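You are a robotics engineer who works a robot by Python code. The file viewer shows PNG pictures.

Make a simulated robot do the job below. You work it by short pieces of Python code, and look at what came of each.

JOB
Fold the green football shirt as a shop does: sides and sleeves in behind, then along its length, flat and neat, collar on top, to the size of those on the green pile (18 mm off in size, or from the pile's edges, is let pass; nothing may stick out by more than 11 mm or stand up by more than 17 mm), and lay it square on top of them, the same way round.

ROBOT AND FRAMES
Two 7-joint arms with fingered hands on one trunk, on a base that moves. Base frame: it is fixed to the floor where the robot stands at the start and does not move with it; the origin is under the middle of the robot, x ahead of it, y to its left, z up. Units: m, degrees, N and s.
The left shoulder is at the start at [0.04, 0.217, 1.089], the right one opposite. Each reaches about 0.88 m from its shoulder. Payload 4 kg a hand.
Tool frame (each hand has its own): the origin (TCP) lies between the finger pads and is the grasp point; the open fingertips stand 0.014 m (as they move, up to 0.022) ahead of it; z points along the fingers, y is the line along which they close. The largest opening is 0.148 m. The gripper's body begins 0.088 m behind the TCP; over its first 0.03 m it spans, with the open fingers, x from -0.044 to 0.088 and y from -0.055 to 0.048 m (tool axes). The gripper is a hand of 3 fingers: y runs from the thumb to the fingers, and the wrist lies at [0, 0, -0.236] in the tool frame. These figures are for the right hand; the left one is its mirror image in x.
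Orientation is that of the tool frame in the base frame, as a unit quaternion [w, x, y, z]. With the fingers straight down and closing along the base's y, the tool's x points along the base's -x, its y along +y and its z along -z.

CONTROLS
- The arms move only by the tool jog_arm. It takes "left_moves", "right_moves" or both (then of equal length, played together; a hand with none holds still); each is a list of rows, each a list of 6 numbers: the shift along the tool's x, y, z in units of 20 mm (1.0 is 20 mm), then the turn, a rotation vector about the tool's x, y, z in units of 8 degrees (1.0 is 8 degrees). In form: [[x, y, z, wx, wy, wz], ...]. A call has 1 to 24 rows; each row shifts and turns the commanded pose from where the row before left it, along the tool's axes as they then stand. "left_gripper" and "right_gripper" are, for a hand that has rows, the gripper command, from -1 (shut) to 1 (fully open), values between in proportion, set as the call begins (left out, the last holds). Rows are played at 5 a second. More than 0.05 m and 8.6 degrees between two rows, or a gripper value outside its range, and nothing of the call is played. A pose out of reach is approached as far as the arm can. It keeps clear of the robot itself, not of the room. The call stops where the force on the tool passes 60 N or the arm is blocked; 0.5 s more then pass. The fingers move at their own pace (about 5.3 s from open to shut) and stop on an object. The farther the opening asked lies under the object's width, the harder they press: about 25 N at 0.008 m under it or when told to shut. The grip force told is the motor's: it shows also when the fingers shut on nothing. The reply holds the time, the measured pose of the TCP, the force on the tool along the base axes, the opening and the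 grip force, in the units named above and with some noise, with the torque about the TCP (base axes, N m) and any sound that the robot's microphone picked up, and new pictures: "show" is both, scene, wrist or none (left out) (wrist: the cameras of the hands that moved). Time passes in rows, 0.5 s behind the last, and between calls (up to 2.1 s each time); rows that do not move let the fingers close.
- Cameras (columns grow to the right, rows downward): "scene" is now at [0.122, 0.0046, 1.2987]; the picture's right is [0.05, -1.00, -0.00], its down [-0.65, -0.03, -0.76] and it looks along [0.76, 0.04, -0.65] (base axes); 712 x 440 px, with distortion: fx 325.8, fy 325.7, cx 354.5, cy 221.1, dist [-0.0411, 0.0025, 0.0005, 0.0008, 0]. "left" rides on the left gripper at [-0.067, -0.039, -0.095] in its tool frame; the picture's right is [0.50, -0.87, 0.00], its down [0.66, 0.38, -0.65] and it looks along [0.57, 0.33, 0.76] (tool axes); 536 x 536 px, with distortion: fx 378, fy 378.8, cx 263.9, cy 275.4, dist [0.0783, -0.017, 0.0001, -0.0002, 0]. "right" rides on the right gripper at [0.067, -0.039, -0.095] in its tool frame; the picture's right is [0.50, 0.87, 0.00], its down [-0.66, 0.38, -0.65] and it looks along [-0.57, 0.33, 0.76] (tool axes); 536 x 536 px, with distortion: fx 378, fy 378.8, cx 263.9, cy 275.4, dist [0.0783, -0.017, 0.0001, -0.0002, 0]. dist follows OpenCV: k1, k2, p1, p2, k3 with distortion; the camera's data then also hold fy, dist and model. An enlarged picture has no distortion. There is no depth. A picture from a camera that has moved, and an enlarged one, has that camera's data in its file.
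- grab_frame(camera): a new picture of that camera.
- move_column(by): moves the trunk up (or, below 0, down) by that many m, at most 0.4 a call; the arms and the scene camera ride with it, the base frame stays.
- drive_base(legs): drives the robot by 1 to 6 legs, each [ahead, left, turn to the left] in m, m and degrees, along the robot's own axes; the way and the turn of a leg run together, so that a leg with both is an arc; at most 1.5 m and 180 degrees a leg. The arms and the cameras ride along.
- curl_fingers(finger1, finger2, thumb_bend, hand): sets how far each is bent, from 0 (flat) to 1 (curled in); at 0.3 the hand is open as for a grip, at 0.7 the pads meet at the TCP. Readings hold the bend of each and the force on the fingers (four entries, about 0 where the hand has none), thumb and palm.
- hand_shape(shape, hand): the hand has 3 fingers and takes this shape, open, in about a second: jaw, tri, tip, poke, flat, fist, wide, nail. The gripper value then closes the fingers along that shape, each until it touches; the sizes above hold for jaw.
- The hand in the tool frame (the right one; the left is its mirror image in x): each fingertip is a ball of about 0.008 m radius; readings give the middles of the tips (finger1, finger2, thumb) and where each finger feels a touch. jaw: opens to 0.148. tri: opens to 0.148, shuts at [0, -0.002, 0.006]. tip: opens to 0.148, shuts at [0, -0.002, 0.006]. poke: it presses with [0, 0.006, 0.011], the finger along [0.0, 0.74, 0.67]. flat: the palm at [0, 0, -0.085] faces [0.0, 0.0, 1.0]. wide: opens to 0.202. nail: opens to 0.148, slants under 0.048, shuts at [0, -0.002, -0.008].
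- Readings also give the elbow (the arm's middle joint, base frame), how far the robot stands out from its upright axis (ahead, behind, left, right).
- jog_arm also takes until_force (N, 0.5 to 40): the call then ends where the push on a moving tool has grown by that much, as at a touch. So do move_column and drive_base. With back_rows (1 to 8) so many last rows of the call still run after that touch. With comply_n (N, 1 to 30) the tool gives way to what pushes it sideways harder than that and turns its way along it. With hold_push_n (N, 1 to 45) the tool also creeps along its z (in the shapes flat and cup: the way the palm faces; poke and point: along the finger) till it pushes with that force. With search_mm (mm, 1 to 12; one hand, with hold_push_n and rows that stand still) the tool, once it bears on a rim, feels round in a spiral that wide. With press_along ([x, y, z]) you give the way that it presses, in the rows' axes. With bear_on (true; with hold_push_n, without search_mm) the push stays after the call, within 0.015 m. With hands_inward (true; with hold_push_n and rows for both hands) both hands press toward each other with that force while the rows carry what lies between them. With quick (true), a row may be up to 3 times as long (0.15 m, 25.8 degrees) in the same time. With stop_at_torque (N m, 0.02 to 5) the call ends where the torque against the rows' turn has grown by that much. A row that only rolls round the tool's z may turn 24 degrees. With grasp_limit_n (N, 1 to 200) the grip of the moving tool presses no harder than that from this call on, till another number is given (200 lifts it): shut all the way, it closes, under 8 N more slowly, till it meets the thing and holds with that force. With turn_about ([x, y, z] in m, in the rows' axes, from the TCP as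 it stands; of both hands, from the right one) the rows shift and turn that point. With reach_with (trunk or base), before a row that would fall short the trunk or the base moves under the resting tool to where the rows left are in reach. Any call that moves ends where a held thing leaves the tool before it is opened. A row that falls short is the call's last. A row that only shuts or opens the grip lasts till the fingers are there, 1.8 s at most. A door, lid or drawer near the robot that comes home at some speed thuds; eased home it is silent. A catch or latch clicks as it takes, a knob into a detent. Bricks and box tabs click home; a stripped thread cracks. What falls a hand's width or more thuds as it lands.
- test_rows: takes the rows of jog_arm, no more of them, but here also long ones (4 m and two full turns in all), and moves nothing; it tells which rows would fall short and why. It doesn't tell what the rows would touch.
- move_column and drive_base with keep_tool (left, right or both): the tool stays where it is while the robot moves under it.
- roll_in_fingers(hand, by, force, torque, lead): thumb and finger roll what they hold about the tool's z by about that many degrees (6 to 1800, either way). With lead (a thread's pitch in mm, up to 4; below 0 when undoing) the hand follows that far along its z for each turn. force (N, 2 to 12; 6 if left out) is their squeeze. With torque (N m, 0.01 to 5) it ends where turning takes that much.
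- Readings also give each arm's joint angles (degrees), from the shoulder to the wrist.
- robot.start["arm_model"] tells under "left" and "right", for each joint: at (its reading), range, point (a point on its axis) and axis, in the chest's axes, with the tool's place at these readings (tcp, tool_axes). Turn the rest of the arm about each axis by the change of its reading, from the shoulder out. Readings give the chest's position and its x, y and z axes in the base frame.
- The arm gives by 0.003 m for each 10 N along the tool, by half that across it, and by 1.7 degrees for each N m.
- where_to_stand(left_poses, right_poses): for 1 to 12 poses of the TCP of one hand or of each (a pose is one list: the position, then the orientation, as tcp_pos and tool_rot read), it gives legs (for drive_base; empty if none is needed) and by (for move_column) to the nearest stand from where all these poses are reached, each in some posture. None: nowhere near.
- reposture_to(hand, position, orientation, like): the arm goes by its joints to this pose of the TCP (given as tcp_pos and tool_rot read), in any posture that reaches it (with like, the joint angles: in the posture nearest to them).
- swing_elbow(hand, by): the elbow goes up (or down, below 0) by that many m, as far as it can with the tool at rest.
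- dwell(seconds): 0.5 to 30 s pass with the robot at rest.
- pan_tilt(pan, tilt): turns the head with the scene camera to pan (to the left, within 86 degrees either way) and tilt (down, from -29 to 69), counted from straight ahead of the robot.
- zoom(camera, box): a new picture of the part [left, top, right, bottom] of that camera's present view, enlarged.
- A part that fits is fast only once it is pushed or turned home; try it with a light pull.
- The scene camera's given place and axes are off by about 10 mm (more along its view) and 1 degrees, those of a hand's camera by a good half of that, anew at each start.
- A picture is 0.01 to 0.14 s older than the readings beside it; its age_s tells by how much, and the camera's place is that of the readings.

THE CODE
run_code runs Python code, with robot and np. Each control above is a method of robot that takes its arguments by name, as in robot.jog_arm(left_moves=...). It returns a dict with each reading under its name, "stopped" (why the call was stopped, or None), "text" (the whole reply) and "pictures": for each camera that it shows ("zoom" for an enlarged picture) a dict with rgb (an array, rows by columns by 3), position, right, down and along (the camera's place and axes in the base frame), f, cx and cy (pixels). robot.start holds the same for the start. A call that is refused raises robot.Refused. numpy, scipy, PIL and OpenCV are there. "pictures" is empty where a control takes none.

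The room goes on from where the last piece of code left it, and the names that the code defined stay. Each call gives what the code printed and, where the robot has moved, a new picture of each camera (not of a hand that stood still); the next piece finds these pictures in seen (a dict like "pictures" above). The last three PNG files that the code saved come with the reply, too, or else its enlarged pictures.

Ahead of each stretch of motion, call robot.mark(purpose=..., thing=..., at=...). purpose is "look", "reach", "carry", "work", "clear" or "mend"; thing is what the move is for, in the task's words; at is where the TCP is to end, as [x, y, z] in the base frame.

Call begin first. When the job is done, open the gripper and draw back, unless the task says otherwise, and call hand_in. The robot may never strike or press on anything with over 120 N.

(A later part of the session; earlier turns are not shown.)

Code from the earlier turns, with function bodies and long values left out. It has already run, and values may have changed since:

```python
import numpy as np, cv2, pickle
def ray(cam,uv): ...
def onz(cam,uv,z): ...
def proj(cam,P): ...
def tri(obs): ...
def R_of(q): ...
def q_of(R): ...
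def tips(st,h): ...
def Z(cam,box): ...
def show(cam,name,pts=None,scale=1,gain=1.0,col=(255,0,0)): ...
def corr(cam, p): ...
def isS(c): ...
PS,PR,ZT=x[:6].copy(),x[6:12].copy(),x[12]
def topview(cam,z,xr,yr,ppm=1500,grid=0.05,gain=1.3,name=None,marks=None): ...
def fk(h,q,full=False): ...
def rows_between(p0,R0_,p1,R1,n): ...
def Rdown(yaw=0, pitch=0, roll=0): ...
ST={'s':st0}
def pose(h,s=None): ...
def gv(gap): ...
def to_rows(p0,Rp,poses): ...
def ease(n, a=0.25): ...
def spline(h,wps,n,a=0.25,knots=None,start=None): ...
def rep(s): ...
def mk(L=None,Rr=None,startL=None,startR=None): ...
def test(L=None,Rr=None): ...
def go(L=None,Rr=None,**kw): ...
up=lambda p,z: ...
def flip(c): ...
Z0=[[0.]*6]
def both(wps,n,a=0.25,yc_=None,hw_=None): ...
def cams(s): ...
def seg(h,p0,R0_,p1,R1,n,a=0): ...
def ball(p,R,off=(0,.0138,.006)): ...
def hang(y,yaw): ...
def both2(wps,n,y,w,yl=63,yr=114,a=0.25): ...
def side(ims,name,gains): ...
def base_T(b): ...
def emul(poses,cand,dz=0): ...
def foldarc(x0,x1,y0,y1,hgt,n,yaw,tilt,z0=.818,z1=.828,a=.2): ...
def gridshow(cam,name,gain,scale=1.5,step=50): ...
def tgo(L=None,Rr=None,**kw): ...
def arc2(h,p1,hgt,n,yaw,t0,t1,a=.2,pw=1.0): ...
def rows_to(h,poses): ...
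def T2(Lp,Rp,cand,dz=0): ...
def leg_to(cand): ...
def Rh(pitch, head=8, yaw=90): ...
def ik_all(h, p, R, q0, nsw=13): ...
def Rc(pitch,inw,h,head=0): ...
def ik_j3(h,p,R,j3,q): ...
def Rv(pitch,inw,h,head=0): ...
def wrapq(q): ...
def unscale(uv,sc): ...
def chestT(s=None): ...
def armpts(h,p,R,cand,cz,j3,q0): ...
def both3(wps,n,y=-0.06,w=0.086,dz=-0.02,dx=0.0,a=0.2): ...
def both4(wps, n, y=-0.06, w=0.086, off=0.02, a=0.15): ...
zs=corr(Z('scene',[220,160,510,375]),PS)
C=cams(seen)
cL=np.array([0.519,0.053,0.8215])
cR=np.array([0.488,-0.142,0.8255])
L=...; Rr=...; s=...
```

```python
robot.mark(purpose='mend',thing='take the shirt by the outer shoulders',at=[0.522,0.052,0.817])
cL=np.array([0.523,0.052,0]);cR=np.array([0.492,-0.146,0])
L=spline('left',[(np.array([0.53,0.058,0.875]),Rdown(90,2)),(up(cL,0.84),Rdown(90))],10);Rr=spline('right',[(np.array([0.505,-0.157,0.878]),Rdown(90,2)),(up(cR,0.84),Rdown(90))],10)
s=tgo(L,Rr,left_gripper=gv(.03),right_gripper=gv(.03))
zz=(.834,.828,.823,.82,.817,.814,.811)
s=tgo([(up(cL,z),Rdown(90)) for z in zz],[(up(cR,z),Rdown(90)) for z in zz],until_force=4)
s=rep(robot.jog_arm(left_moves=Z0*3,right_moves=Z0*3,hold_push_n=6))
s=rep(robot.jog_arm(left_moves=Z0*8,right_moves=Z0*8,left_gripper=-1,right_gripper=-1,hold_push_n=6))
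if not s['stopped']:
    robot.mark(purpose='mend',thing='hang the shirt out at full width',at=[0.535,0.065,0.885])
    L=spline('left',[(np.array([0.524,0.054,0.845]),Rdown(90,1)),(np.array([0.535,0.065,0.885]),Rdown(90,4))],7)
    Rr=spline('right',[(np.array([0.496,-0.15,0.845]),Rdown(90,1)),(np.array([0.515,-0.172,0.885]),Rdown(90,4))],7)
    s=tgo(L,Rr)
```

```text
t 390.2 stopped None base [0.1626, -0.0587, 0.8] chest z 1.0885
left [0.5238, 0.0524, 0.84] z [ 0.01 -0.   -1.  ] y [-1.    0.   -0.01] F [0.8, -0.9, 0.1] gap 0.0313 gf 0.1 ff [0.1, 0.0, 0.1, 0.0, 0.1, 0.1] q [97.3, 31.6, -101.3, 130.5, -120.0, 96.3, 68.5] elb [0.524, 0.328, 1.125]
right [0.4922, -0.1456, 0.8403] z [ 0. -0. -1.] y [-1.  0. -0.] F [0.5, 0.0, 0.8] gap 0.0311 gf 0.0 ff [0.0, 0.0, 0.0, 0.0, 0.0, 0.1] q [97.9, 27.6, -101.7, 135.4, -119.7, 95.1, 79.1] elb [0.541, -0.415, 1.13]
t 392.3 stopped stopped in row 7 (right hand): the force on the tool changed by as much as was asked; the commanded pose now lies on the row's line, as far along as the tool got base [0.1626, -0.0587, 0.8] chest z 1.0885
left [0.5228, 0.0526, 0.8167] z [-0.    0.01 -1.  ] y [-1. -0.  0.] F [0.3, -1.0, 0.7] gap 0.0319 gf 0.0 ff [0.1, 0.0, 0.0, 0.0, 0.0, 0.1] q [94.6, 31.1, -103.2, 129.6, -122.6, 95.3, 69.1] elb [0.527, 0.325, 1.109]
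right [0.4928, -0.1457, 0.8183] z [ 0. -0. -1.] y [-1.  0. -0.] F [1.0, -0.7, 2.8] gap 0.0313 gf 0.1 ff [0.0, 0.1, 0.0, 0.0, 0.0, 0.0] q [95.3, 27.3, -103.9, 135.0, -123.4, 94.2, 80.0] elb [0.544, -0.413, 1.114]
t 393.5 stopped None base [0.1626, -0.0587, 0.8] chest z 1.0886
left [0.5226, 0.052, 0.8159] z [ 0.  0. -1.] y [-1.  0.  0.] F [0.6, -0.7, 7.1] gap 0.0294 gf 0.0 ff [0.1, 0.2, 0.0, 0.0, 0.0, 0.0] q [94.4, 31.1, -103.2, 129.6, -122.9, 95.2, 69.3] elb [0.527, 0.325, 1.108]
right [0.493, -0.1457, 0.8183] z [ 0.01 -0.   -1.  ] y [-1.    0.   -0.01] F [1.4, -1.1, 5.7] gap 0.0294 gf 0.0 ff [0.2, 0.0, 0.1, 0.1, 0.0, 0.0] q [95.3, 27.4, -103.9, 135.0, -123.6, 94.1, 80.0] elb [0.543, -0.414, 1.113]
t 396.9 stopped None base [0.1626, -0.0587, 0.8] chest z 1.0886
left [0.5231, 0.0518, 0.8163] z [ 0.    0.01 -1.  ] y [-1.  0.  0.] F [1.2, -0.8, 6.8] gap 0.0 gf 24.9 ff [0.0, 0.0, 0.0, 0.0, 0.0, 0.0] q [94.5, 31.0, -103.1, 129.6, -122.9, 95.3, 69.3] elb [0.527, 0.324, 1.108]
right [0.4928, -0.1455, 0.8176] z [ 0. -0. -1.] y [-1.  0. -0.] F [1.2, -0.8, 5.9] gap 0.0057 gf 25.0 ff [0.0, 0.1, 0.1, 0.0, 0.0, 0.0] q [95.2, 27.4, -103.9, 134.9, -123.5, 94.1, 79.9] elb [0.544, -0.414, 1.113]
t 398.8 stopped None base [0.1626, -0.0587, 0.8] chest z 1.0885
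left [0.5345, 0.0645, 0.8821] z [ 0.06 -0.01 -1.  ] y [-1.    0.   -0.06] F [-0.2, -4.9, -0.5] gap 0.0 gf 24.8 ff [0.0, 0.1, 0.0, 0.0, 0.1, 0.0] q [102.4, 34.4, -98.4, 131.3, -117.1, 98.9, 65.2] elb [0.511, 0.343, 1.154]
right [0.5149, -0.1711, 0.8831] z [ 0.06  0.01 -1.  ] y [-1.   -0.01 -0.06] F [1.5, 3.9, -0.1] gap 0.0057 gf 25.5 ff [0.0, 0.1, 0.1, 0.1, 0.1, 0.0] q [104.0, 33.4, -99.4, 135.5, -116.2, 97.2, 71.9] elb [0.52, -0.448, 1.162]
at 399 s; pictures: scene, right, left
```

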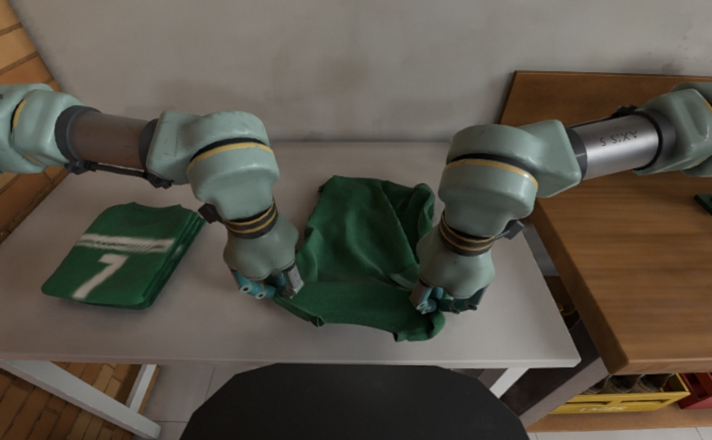

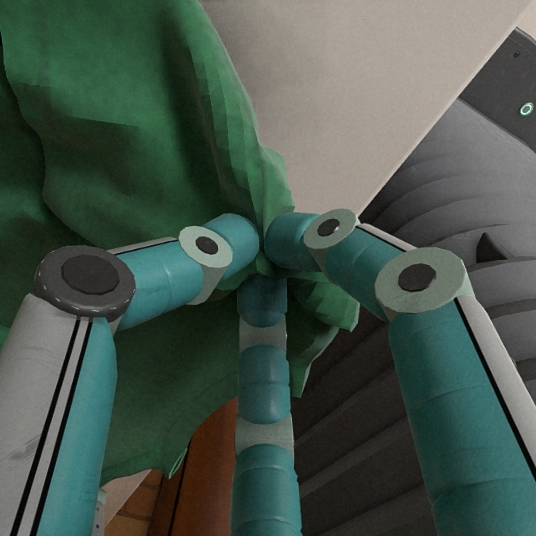

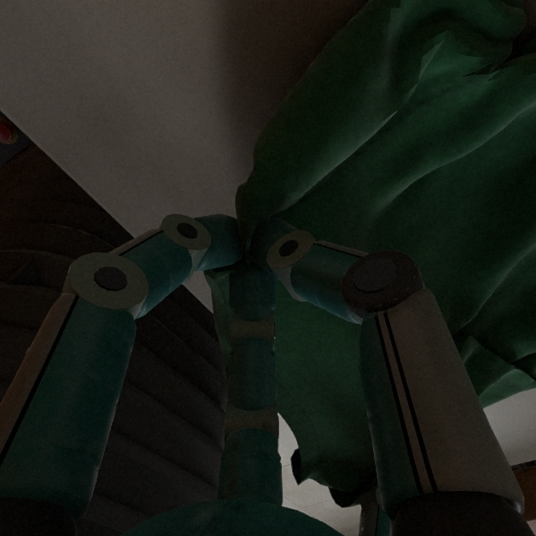

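```python
robot.mark(purpose='mend',thing='free the right sleeve of the shirt',at=[0.505,-0.15,0.83])
L=spline('left',[(np.array([0.535,0.068,0.835]),Rdown(90))],6)
Rr=spline('right',[(np.array([0.508,-0.152,0.83]),Rdown(90))],6)
s=tgo(L,Rr)
p,R=pose('right')
Rr=seg('right',p,R,p+[0,0,.002],Rdown(90),5)+spline('right',[(p+[.005,-.005,.045],Rdown(90)),(np.array([0.57,-0.235,0.90]),Rdown(90))],9,start=(p+[0,0,.002],Rdown(90)))
s=tgo(None,Rr,right_gripper=gv(.03))
C=cams(seen)
```

```text
t 400.6 stopped None base [0.1626, -0.0587, 0.8] chest z 1.0885
left [0.5351, 0.069, 0.8355] z [ 0.01  0.01 -1.  ] y [-1.    0.   -0.01] F [0.1, -2.2, 0.2] gap 0.0 gf 25.4 ff [0.1, 0.0, 0.0, 0.0, 0.1, 0.1] q [96.9, 34.2, -102.0, 129.0, -120.6, 96.6, 64.5] elb [0.516, 0.342, 1.122]
right [0.5081, -0.1535, 0.8297] z [ 0.01 -0.01 -1.  ] y [-1.    0.   -0.01] F [0.5, 0.5, 0.8] gap 0.0057 gf 25.1 ff [0.1, 0.0, 0.0, 0.0, 0.0, 0.1] q [96.9, 28.9, -103.0, 132.9, -121.4, 95.3, 75.5] elb [0.539, -0.423, 1.122]
t 404.0 stopped None base [0.1626, -0.0587, 0.8] chest z 1.0887
left [0.5352, 0.0688, 0.8352] z [ 0.01  0.01 -1.  ] y [-1.    0.   -0.01] F [0.2, -1.0, 0.5] gap 0.0 gf 25.3 ff [0.1, 0.1, 0.0, 0.1, 0.0, 0.1] q [96.9, 34.2, -102.1, 129.0, -120.6, 96.5, 64.5] elb [0.516, 0.342, 1.122]
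right [0.57, -0.2357, 0.8994] z [-0.  0. -1.] y [-1.  0.  0.] F [0.4, 0.0, 0.1] gap 0.0308 gf 0.0 ff [0.0, 0.1, 0.1, 0.0, 0.1, 0.0] q [107.6, 43.2, -103.1, 123.4, -110.1, 98.7, 48.5] elb [0.482, -0.501, 1.17]
at 404 s; pictures: scene, right, left
```

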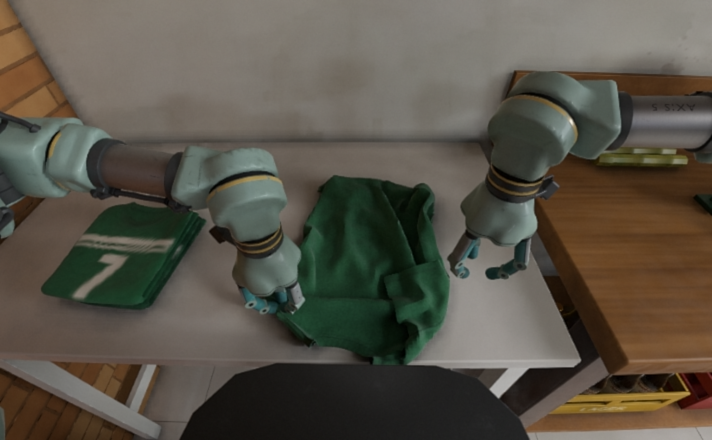

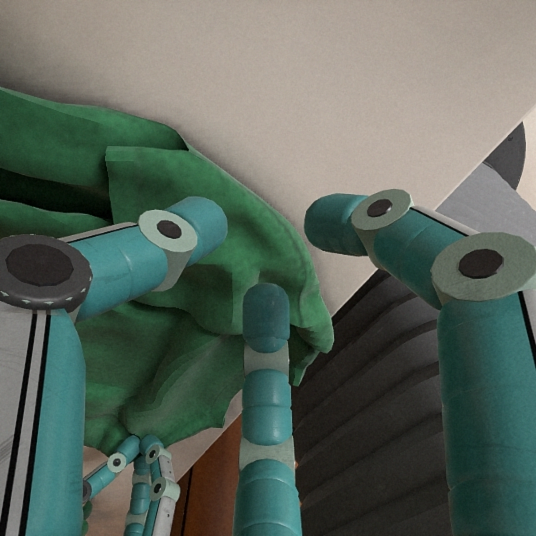

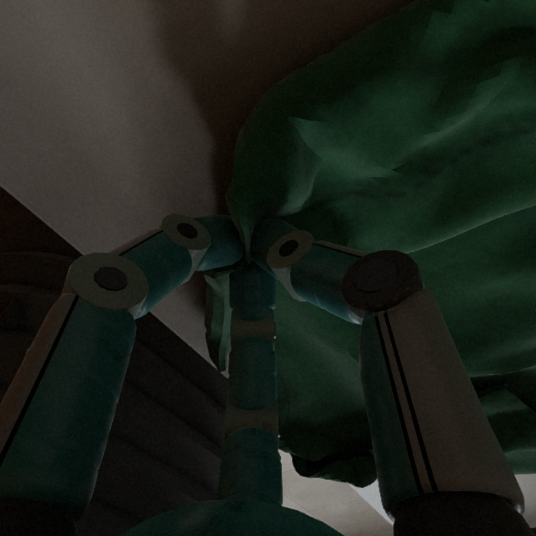

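```python
C=cams(seen)
zs=corr(Z('scene',[250,160,510,370]),PS);show(zs,'a.png',gain=3,scale=1.9)
topview(zs,0.812,(0.42,0.95),(-0.28,0.16),ppm=2000,gain=3,name='b.png')
show(C['right'],'c.png',scale=1.6,gain=2.6)
```

```text
at 404 s; pictures: a.png, b.png, c.png
```

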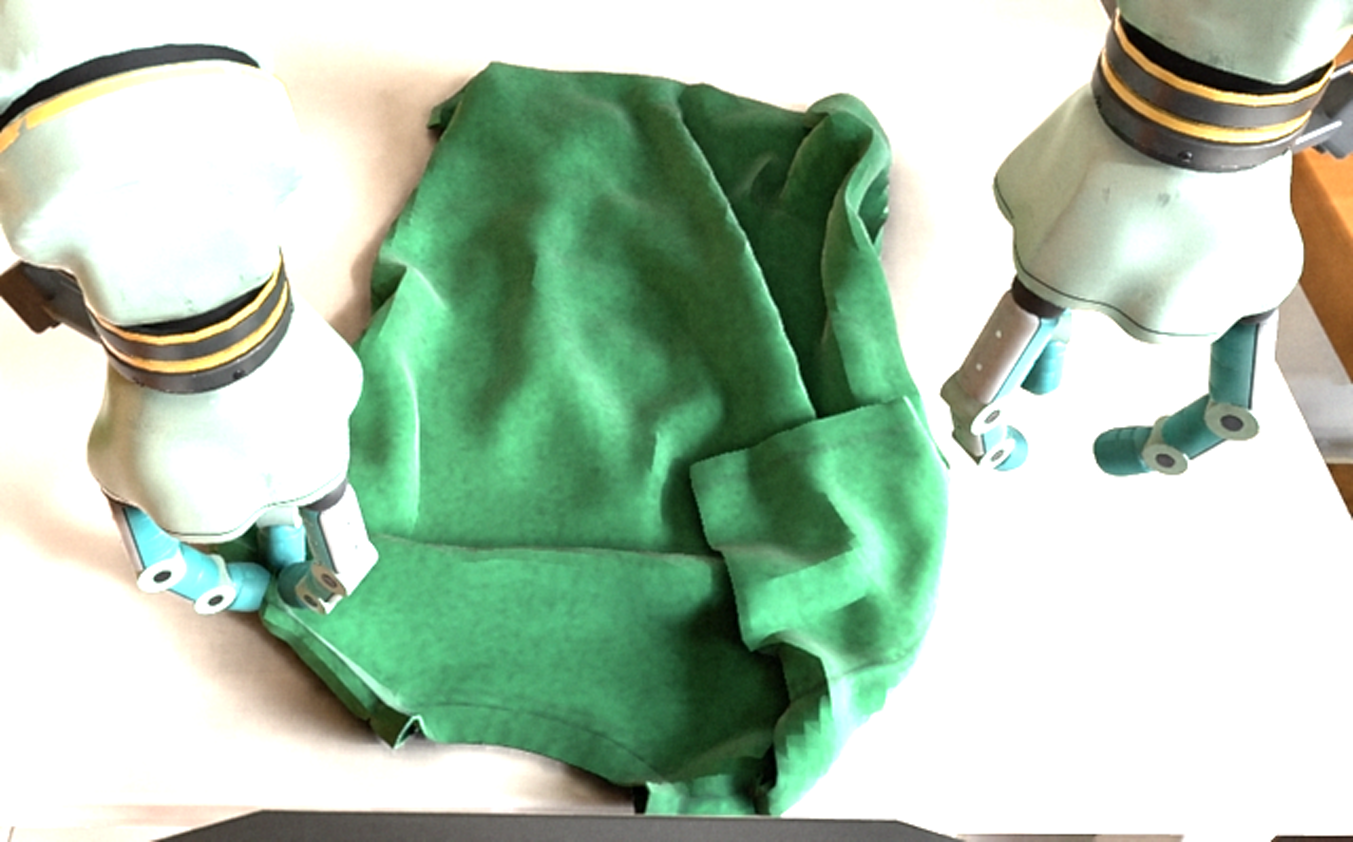

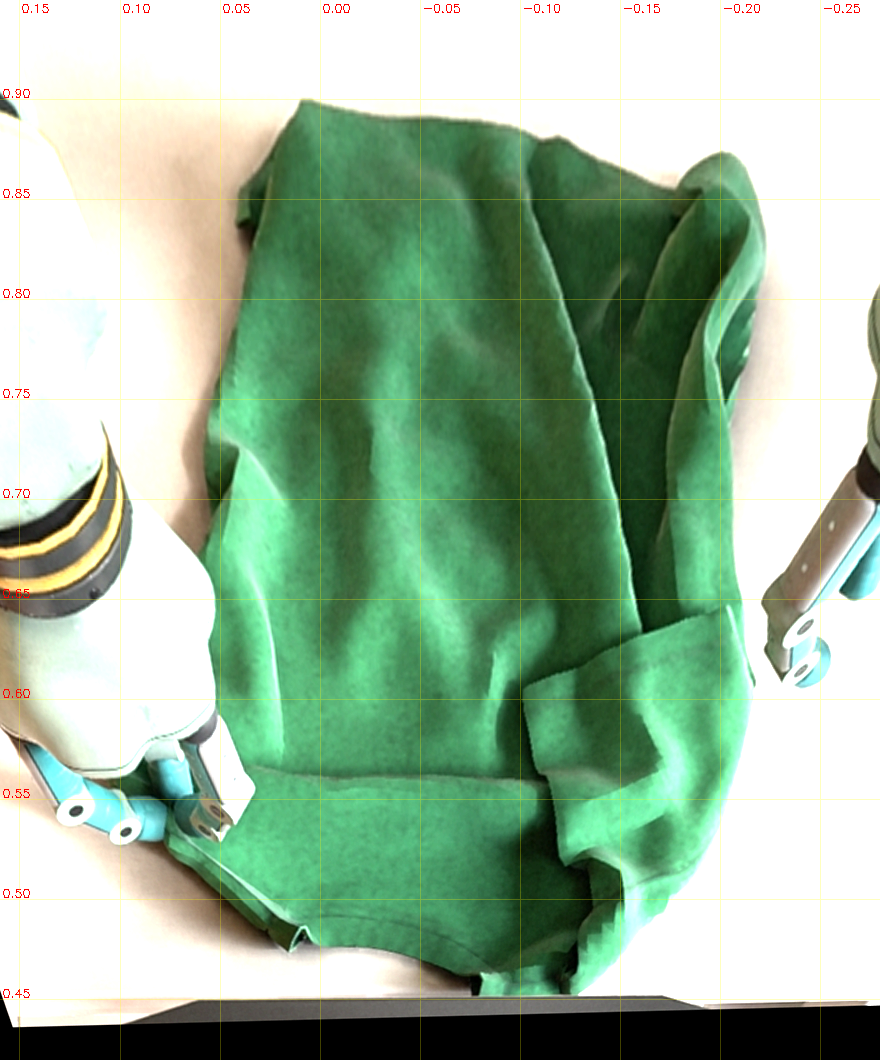

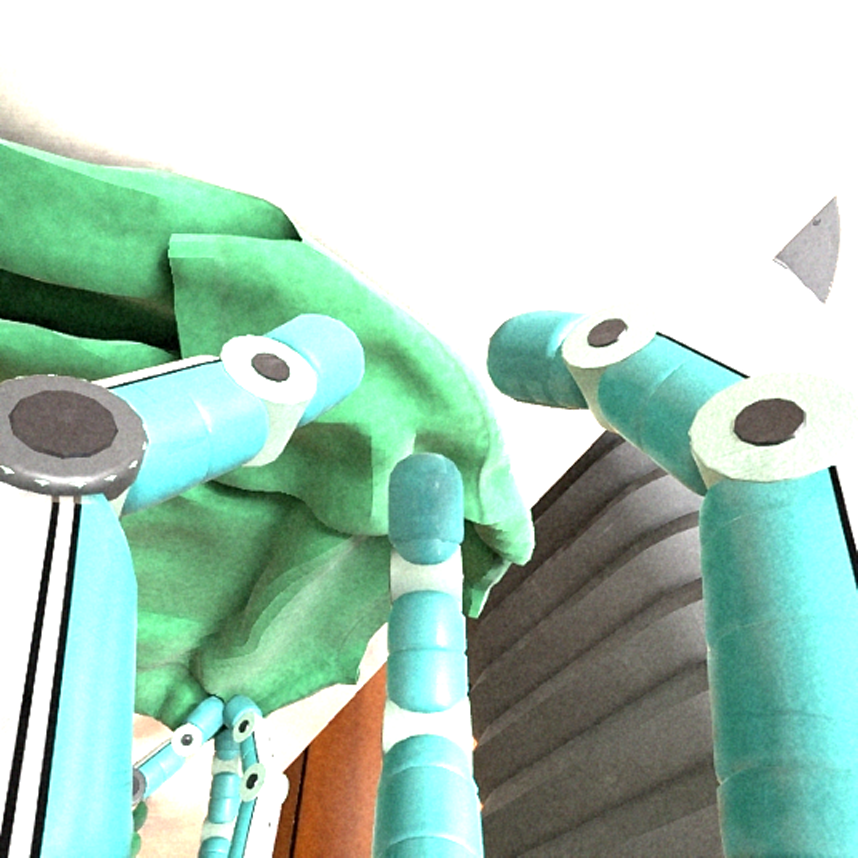

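```python
robot.mark(purpose='mend',thing='brush the right sleeve of the shirt out',at=[0.525,-0.31,0.822])
R1=spline('right',[(np.array([0.55,-0.12,0.885]),Rdown(90)),(np.array([0.542,-0.074,0.855]),Rdown(90)),(np.array([0.542,-0.078,0.828]),Rdown(90))],10,a=.2)
R2=spline('right',[(np.array([0.541,-0.13,0.827]),Rdown(90)),(np.array([0.538,-0.21,0.828]),Rdown(90)),(np.array([0.532,-0.265,0.823]),Rdown(90)),(np.array([0.525,-0.312,0.822]),Rdown(90))],14,a=.12,start=R1[-1])
s=tgo(None,R1+R2,right_gripper=gv(.04))
s=tgo(None,spline('right',[(np.array([0.527,-0.312,0.875]),Rdown(90))],4))
```

```text
t 409.3 stopped None base [0.1626, -0.0587, 0.8] chest z 1.0892
left [0.5353, 0.0685, 0.8352] z [ 0.01  0.01 -1.  ] y [-1.    0.   -0.01] F [0.3, -0.7, 0.3] gap 0.0 gf 24.6 ff [0.1, 0.1, 0.1, 0.1, 0.0, 0.0] q [96.8, 34.2, -102.1, 128.9, -120.7, 96.5, 64.5] elb [0.516, 0.342, 1.122]
right [0.5253, -0.3127, 0.8218] z [-0. -0. -1.] y [-1.   -0.01  0.  ] F [0.7, 0.2, 0.5] gap 0.0402 gf 0.1 ff [0.0, 0.0, 0.1, 0.1, 0.0, 0.0] q [101.9, 57.6, -112.0, 133.3, -121.0, 91.9, 47.7] elb [0.425, -0.566, 1.124]
t 410.6 stopped None base [0.1626, -0.0587, 0.8] chest z 1.0892
left [0.5353, 0.0685, 0.8352] z [ 0.01  0.01 -1.  ] y [-1.    0.   -0.01] F [0.3, -0.7, 0.2] gap 0.0 gf 25.2 ff [0.1, 0.0, 0.1, 0.0, 0.0, 0.1] q [96.8, 34.2, -102.1, 128.9, -120.7, 96.5, 64.5] elb [0.516, 0.342, 1.122]
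right [0.5266, -0.3119, 0.8744] z [ 0.01 -0.   -1.  ] y [-1.    0.   -0.01] F [0.9, 0.0, -0.3] gap 0.0402 gf 0.1 ff [0.0, 0.0, 0.1, 0.1, 0.0, 0.0] q [109.7, 57.9, -109.8, 133.6, -114.4, 96.8, 44.9] elb [0.417, -0.567, 1.154]
at 411 s; pictures: scene, right
```

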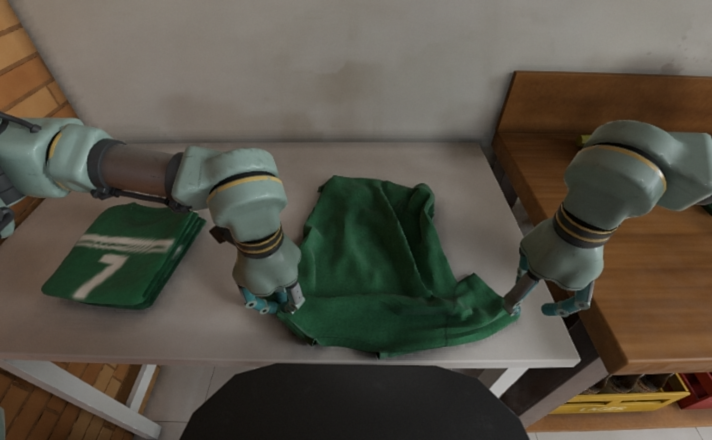

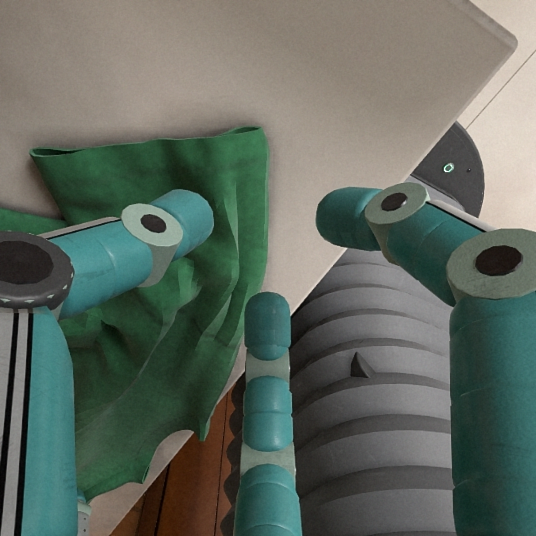

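```python
C=cams(seen)
zs=corr(Z('scene',[270,160,560,375]),PS);show(zs,'a.png',gain=3,scale=1.9)
topview(zs,0.812,(0.42,0.95),(-0.38,0.12),ppm=1900,gain=3,name='b.png')
show(C['right'],'c.png',scale=1.6,gain=2.6)
```

```text
at 411 s; pictures: a.png, b.png, c.png
```

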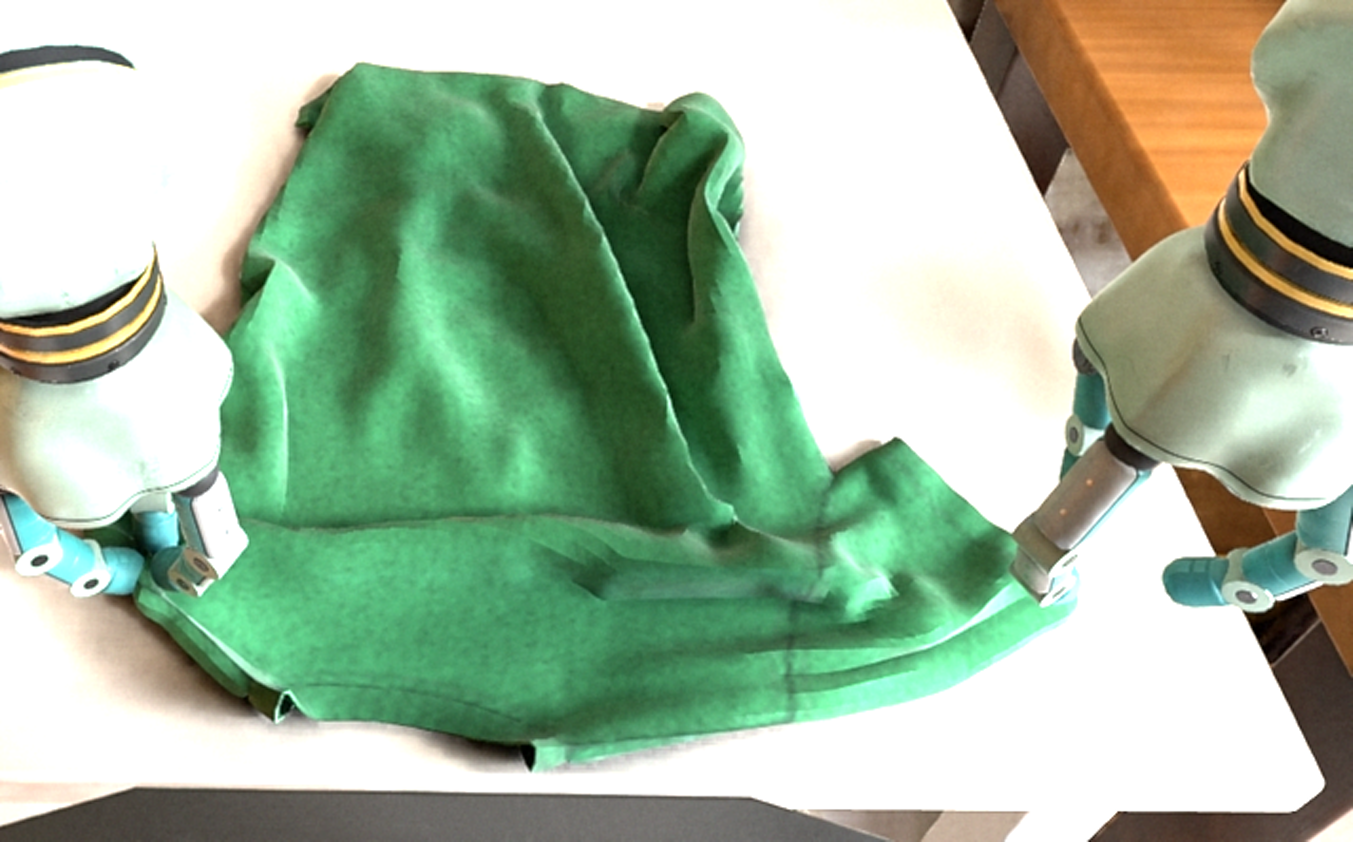

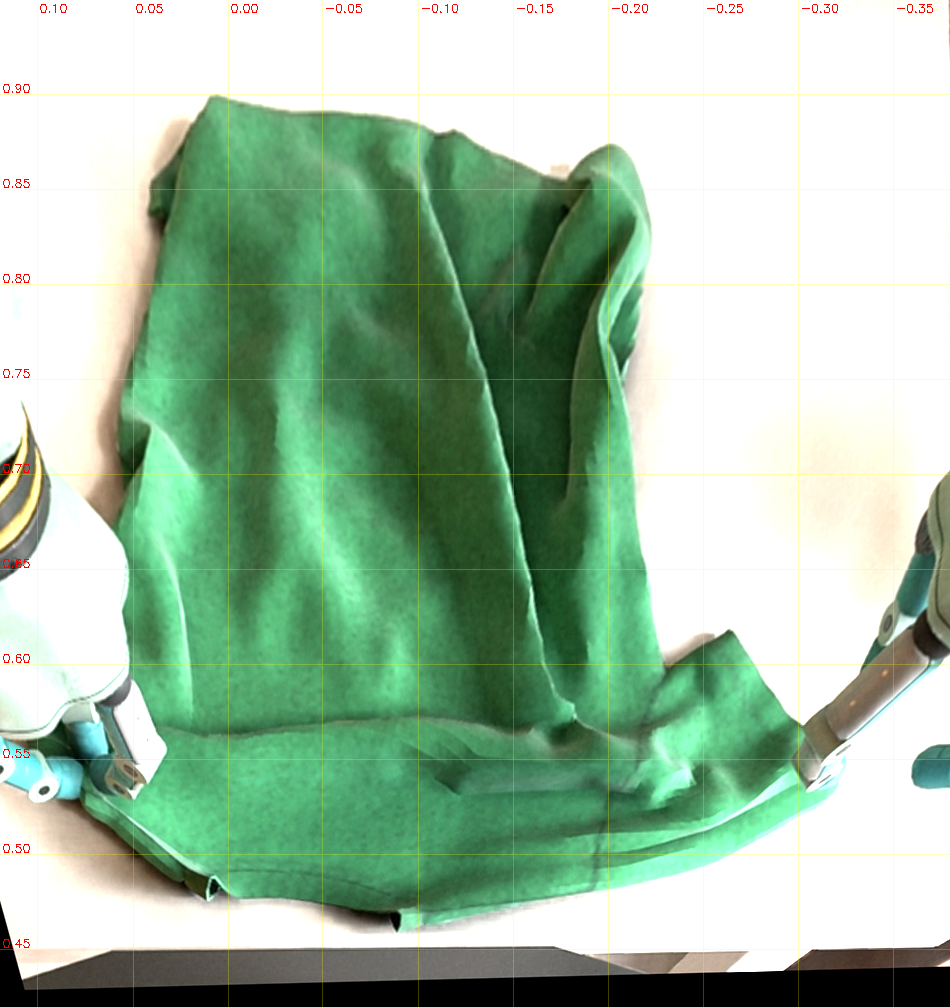

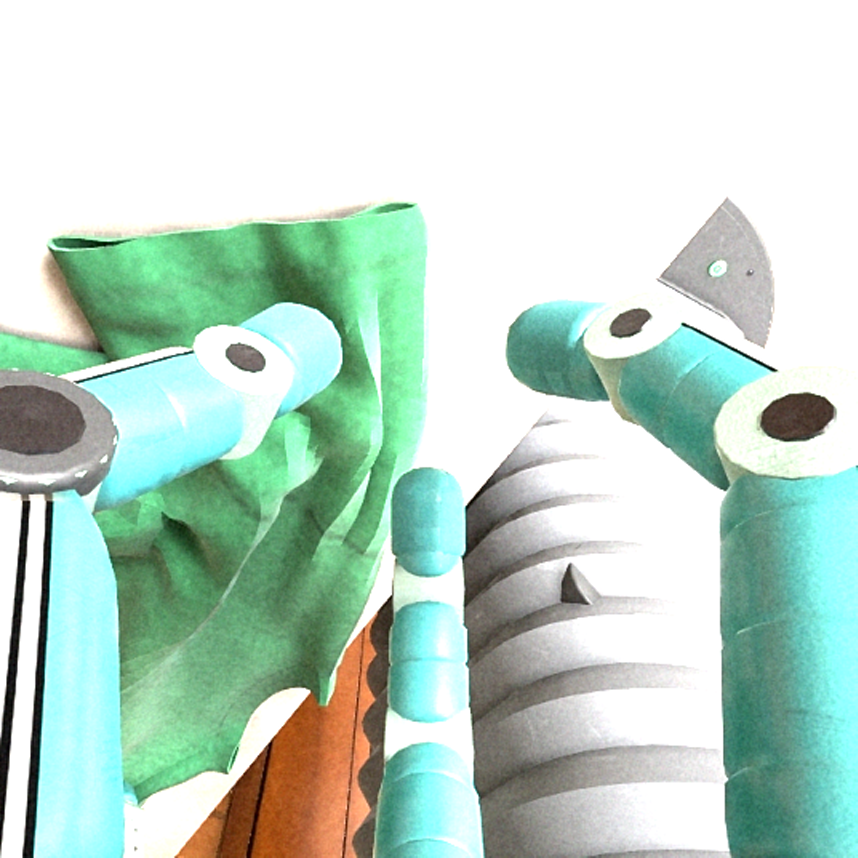

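```python
robot.mark(purpose='mend',thing='take the shirt by the outer shoulders',at=[0.502,-0.183,0.817])
cR=np.array([0.502,-0.183,0])
s=tgo(None,spline('right',[(np.array([0.507,-0.21,0.865]),Rdown(90)),(up(cR,0.836),Rdown(90))],9),right_gripper=gv(.03))
s=tgo(None,[(up(cR,z),Rdown(90)) for z in zz[1:]],until_force=4.5)
s=rep(robot.jog_arm(right_moves=Z0*2,hold_push_n=6))
s=rep(robot.jog_arm(right_moves=Z0*8,right_gripper=-1,hold_push_n=6))
if not s['stopped']:
    robot.mark(purpose='mend',thing='hang the shirt out at full width',at=[0.58,0.07,0.93])
    L=spline('left',[(np.array([0.54,0.068,0.865]),Rdown(90,2)),(np.array([0.58,0.068,0.93]),Rdown(90,8))],9)
    Rr=spline('right',[(np.array([0.515,-0.183,0.857]),Rdown(90,2)),(np.array([0.58,-0.188,0.93]),Rdown(90,8))],9)
    s=tgo(L,Rr)
```

```text
t 413.1 stopped None base [0.1626, -0.0587, 0.8] chest z 1.0895
left [0.5352, 0.069, 0.8352] z [ 0.01  0.01 -1.  ] y [-1.    0.   -0.01] F [0.1, -0.7, 0.1] gap 0.0 gf 24.9 ff [0.1, 0.1, 0.0, 0.1, 0.1, 0.0] q [96.8, 34.2, -102.1, 129.0, -120.7, 96.5, 64.5] elb [0.516, 0.342, 1.122]
right [0.5022, -0.1822, 0.8369] z [-0. -0. -1.] y [-1.  0.  0.] F [0.9, -0.5, 0.4] gap 0.0305 gf 0.0 ff [0.1, 0.0, 0.0, 0.0, 0.0, 0.1] q [99.1, 34.4, -104.7, 135.9, -119.5, 93.4, 73.3] elb [0.522, -0.454, 1.133]
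t 415.0 stopped stopped in row 6 (right hand): the force on the tool changed by as much as was asked; the commanded pose now lies on the row's line, as far along as the tool got base [0.1626, -0.0587, 0.8] chest z 1.0894
left [0.5354, 0.0691, 0.835] z [ 0.01  0.01 -1.  ] y [-1.    0.   -0.01] F [0.2, -0.8, 0.5] gap 0.0 gf 24.8 ff [0.0, 0.1, 0.0, 0.0, 0.0, 0.0] q [96.8, 34.2, -102.2, 128.9, -120.7, 96.4, 64.5] elb [0.516, 0.342, 1.122]
right [0.5023, -0.1832, 0.8167] z [ 0. -0. -1.] y [-1. -0. -0.] F [0.4, -0.1, 3.3] gap 0.0308 gf 0.2 ff [0.0, 0.0, 0.1, 0.0, 0.0, 0.0] q [96.6, 34.3, -106.4, 135.9, -123.3, 92.5, 74.5] elb [0.524, -0.454, 1.119]
t 415.8 stopped None base [0.1626, -0.0587, 0.8] chest z 1.0895
left [0.5351, 0.0691, 0.8353] z [ 0.01  0.01 -1.  ] y [-1.    0.   -0.01] F [0.5, -0.9, 0.3] gap 0.0 gf 25.3 ff [0.0, 0.0, 0.0, 0.0, 0.0, 0.0] q [96.8, 34.2, -102.2, 128.9, -120.7, 96.4, 64.5] elb [0.516, 0.342, 1.122]
right [0.5021, -0.1833, 0.8169] z [ 0. -0. -1.] y [-1. -0. -0.] F [0.8, -0.6, 6.3] gap 0.0289 gf 0.1 ff [0.1, 0.0, 0.1, 0.1, 0.0, 0.0] q [96.6, 34.3, -106.4, 135.9, -123.3, 92.5, 74.5] elb [0.524, -0.453, 1.119]
t 419.0 stopped None base [0.1626, -0.0587, 0.8] chest z 1.0895
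left [0.5352, 0.0692, 0.8352] z [ 0.01  0.01 -1.  ] y [-1.    0.   -0.01] F [0.2, -0.9, 0.3] gap 0.0 gf 25.0 ff [0.0, 0.0, 0.0, 0.1, 0.0, 0.0] q [96.8, 34.2, -102.1, 128.9, -120.7, 96.4, 64.5] elb [0.516, 0.342, 1.122]
right [0.5027, -0.183, 0.8176] z [ 0.01  0.   -1.  ] y [-1.    0.   -0.01] F [1.6, 0.6, 6.0] gap 0.0 gf 25.1 ff [0.0, 0.0, 0.0, 0.0, 0.0, 0.1] q [96.7, 34.3, -106.3, 135.9, -123.3, 92.5, 74.4] elb [0.524, -0.454, 1.119]
t 421.4 stopped None base [0.1626, -0.0587, 0.8] chest z 1.0895
left [0.5801, 0.0679, 0.93] z [ 0.14 -0.   -0.99] y [-0.99 -0.   -0.14] F [0.1, -1.2, -1.0] gap 0.0 gf 24.9 ff [0.1, 0.0, 0.1, 0.1, 0.0, 0.0] q [108.0, 34.6, -97.0, 124.4, -115.4, 101.4, 57.1] elb [0.502, 0.344, 1.185]
right [0.5798, -0.1884, 0.9278] z [ 0.13  0.   -0.99] y [-0.99 -0.   -0.13] F [1.6, 0.6, 1.0] gap 0.0 gf 24.9 ff [0.0, 0.0, 0.1, 0.0, 0.0, 0.1] q [110.5, 36.1, -100.4, 125.5, -113.5, 98.2, 58.6] elb [0.502, -0.463, 1.195]
at 421 s; pictures: scene, right, left
```

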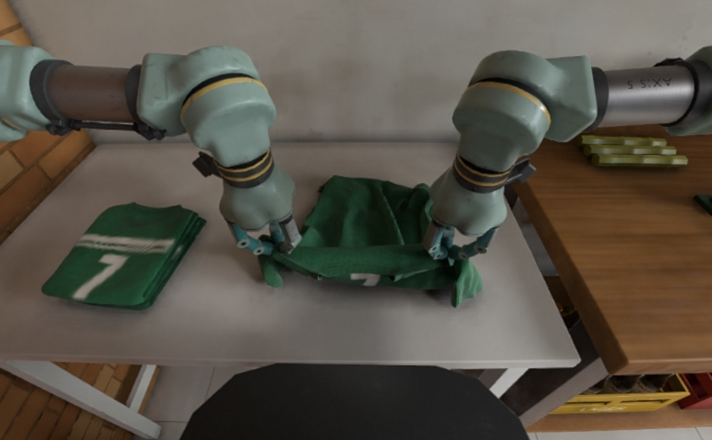

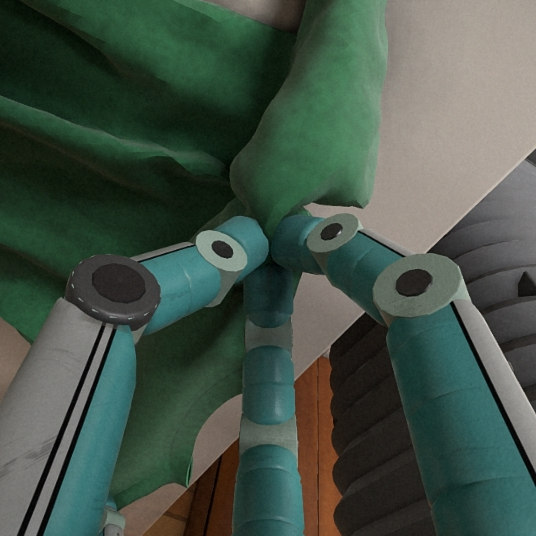

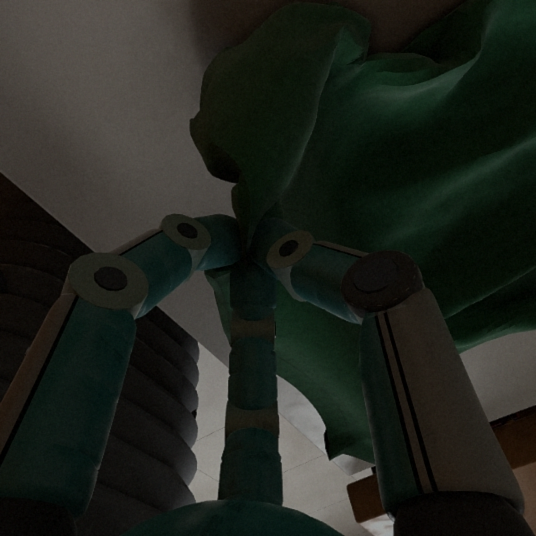

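```python
robot.mark(purpose='mend',thing='hang the shirt out at full width',at=[0.90,0.068,1.30])
L,Rr=both4([(.66,1.03,20,0),(.79,1.17,42,0),(.90,1.30,60,0)],22,w=0.128,off=0.0)
s=tgo(L,Rr)
```

```text
t 426.4 stopped None base [0.1626, -0.0587, 0.8] chest z 1.0901
left [0.9, 0.0669, 1.3] z [ 0.87  0.   -0.5 ] y [-0.5   0.   -0.87] F [-0.9, -1.9, -5.1] gap 0.0 gf 24.8 ff [0.1, 0.0, 0.0, 0.0, 0.0, 0.1] q [125.4, 15.0, -93.0, 56.5, -128.6, 81.6, 21.1] elb [0.495, 0.227, 1.299]
right [0.8994, -0.1884, 1.3011] z [ 0.87 -0.   -0.5 ] y [-0.5   0.   -0.87] F [5.3, -0.2, 2.6] gap 0.0 gf 25.5 ff [0.0, 0.0, 0.0, 0.0, 0.0, 0.0] q [127.4, 17.1, -96.9, 58.8, -126.1, 80.0, 23.6] elb [0.493, -0.351, 1.305]
at 426 s; pictures: scene, right, left
```

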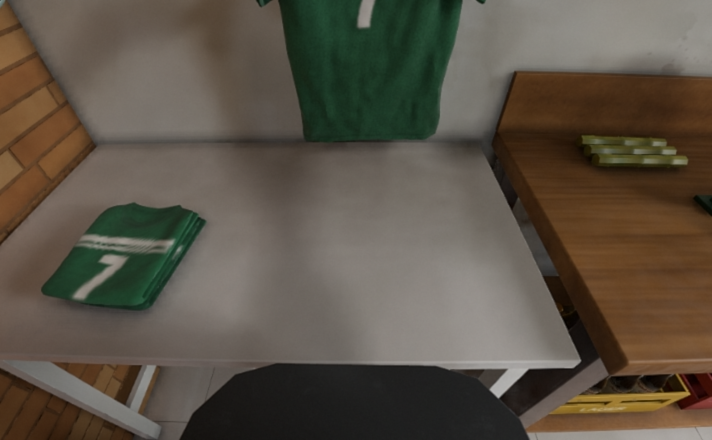

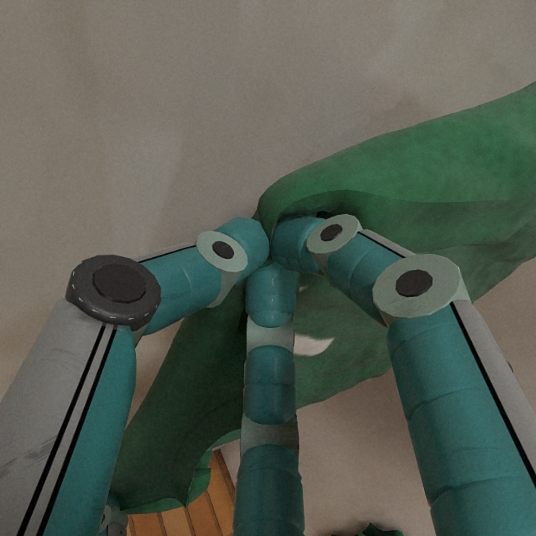

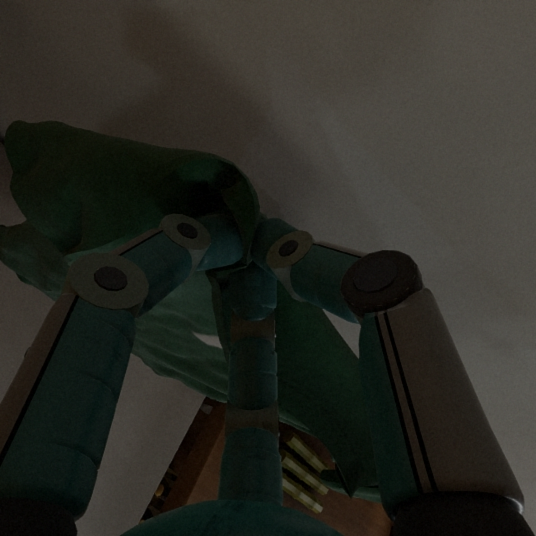

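```python
g=robot.grab_frame(camera='scene');C=cams(seen);C.update(cams(g['pictures']))
zs=corr(Z('scene',[210,0,520,210]),PS);show(zs,'c.png',gain=2.8,scale=1.8)
show(C['left'],'a.png',scale=1.5,gain=4);show(C['right'],'b.png',scale=1.5,gain=2.2)
```

```text
at 429 s; pictures: c.png, a.png, b.png
```

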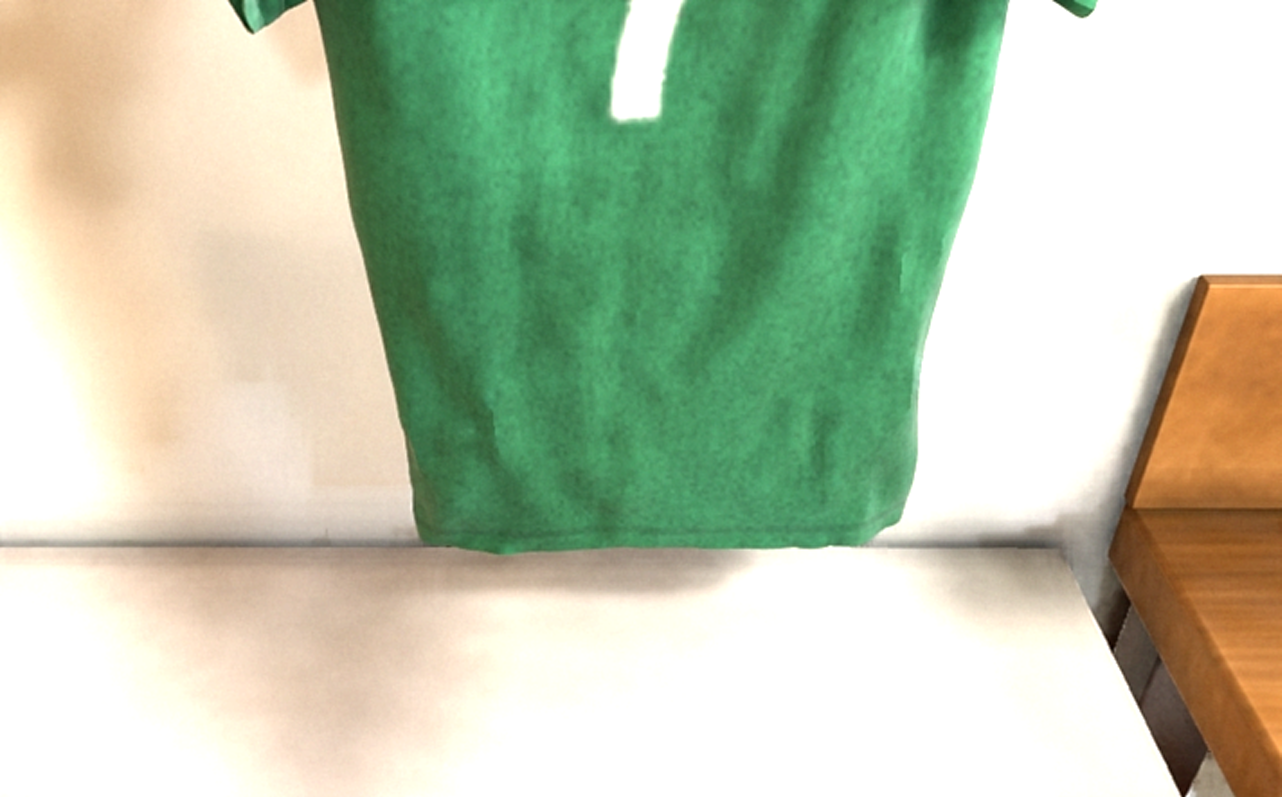

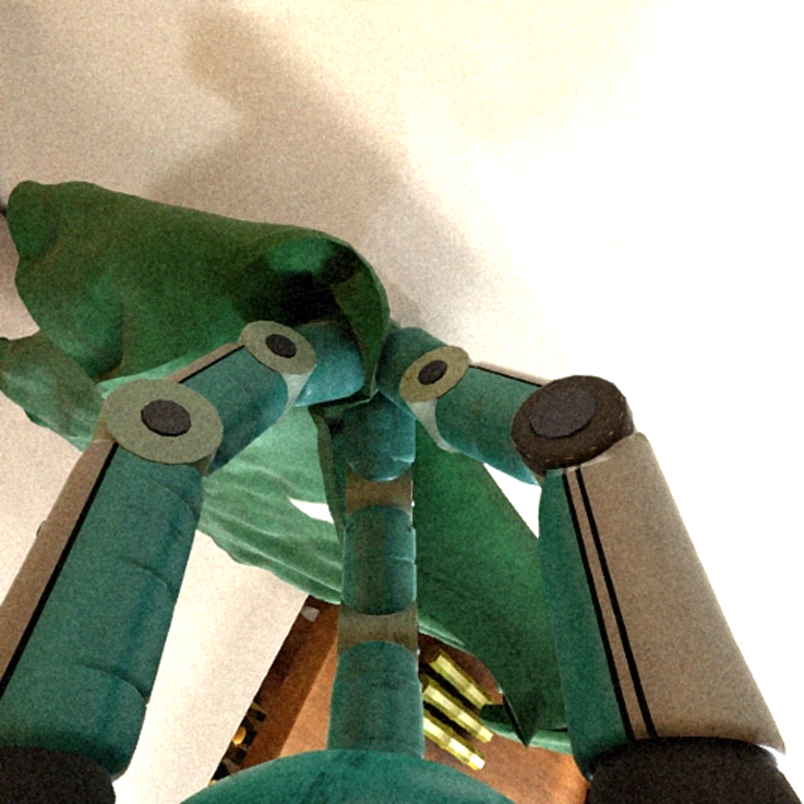

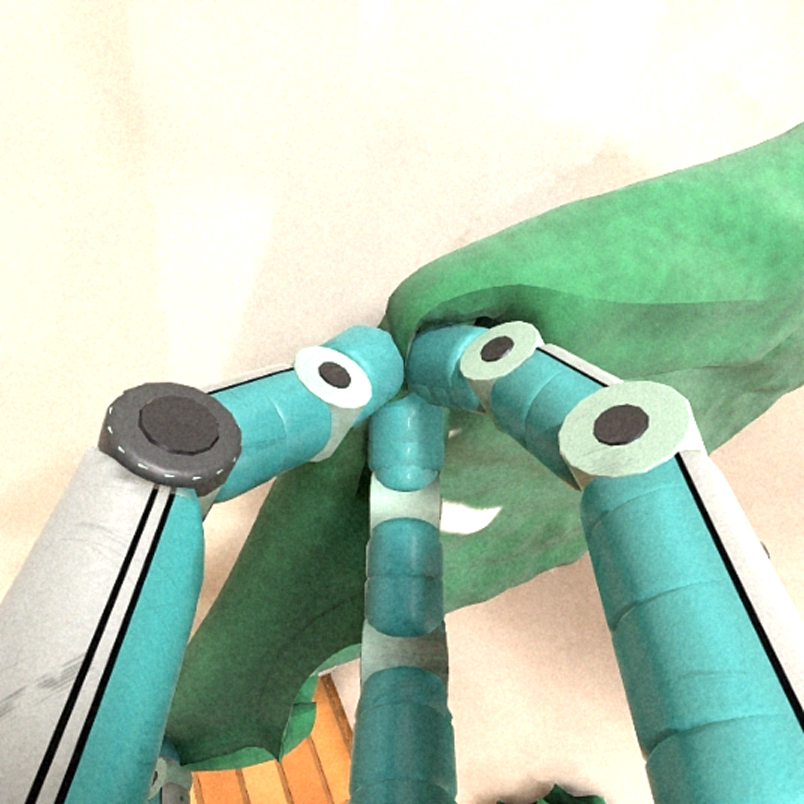

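```python
robot.mark(purpose='mend',thing='lay the shirt flat, face down',at=[0.53,0.068,0.87])
L,Rr=both4([(.945,1.28,65,0),(.925,1.232,61,0),(.76,1.10,40,0),(.60,.95,18,0),(.53,.87,8,0)],22,w=0.128,off=0.0)
s=tgo(L,Rr)
```

```text
t 433.7 stopped None base [0.1626, -0.0587, 0.8] chest z 1.0891
left [0.5304, 0.0681, 0.8703] z [ 0.14 -0.   -0.99] y [-0.99 -0.   -0.14] F [0.7, -1.2, 0.0] gap 0.0 gf 25.1 ff [0.1, 0.0, 0.0, 0.0, 0.1, 0.0] q [101.1, 34.6, -99.5, 136.3, -124.7, 99.4, 70.8] elb [0.512, 0.344, 1.146]
right [0.5288, -0.1896, 0.8706] z [ 0.14 -0.   -0.99] y [-0.99 -0.   -0.14] F [1.8, 0.5, 0.7] gap 0.0 gf 24.8 ff [0.0, 0.0, 0.0, 0.0, 0.1, 0.0] q [104.7, 35.7, -103.8, 137.7, -122.6, 95.5, 73.2] elb [0.512, -0.461, 1.163]
at 434 s; pictures: scene, right, left
```

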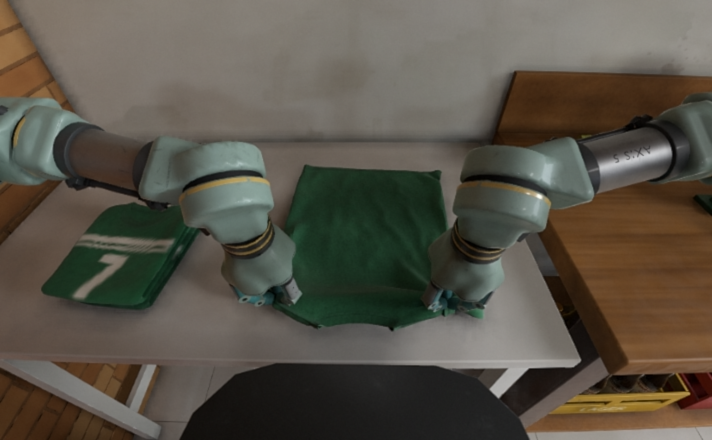

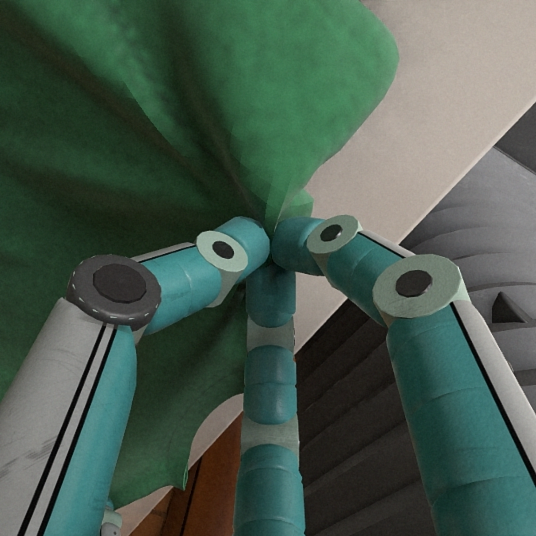

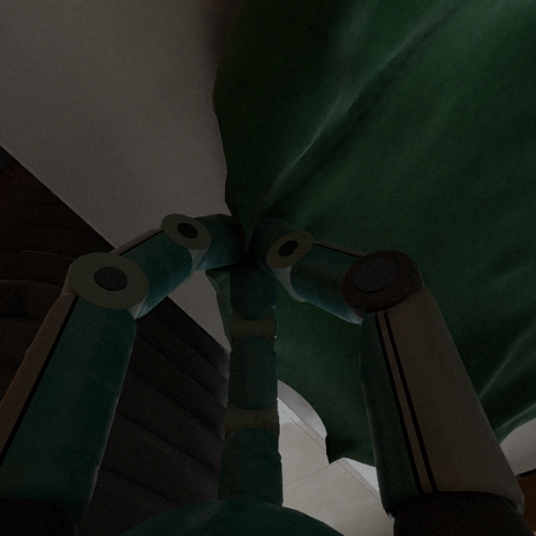

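```python
C=cams(seen)
zs=corr(Z('scene',[230,145,500,335]),PS);show(zs,'c.png',gain=3,scale=1.8)
topview(zs,0.808,(0.52,1.0),(-0.32,0.2),ppm=1900,gain=3,name='b.png')
```

```text
at 434 s; pictures: c.png, b.png
```

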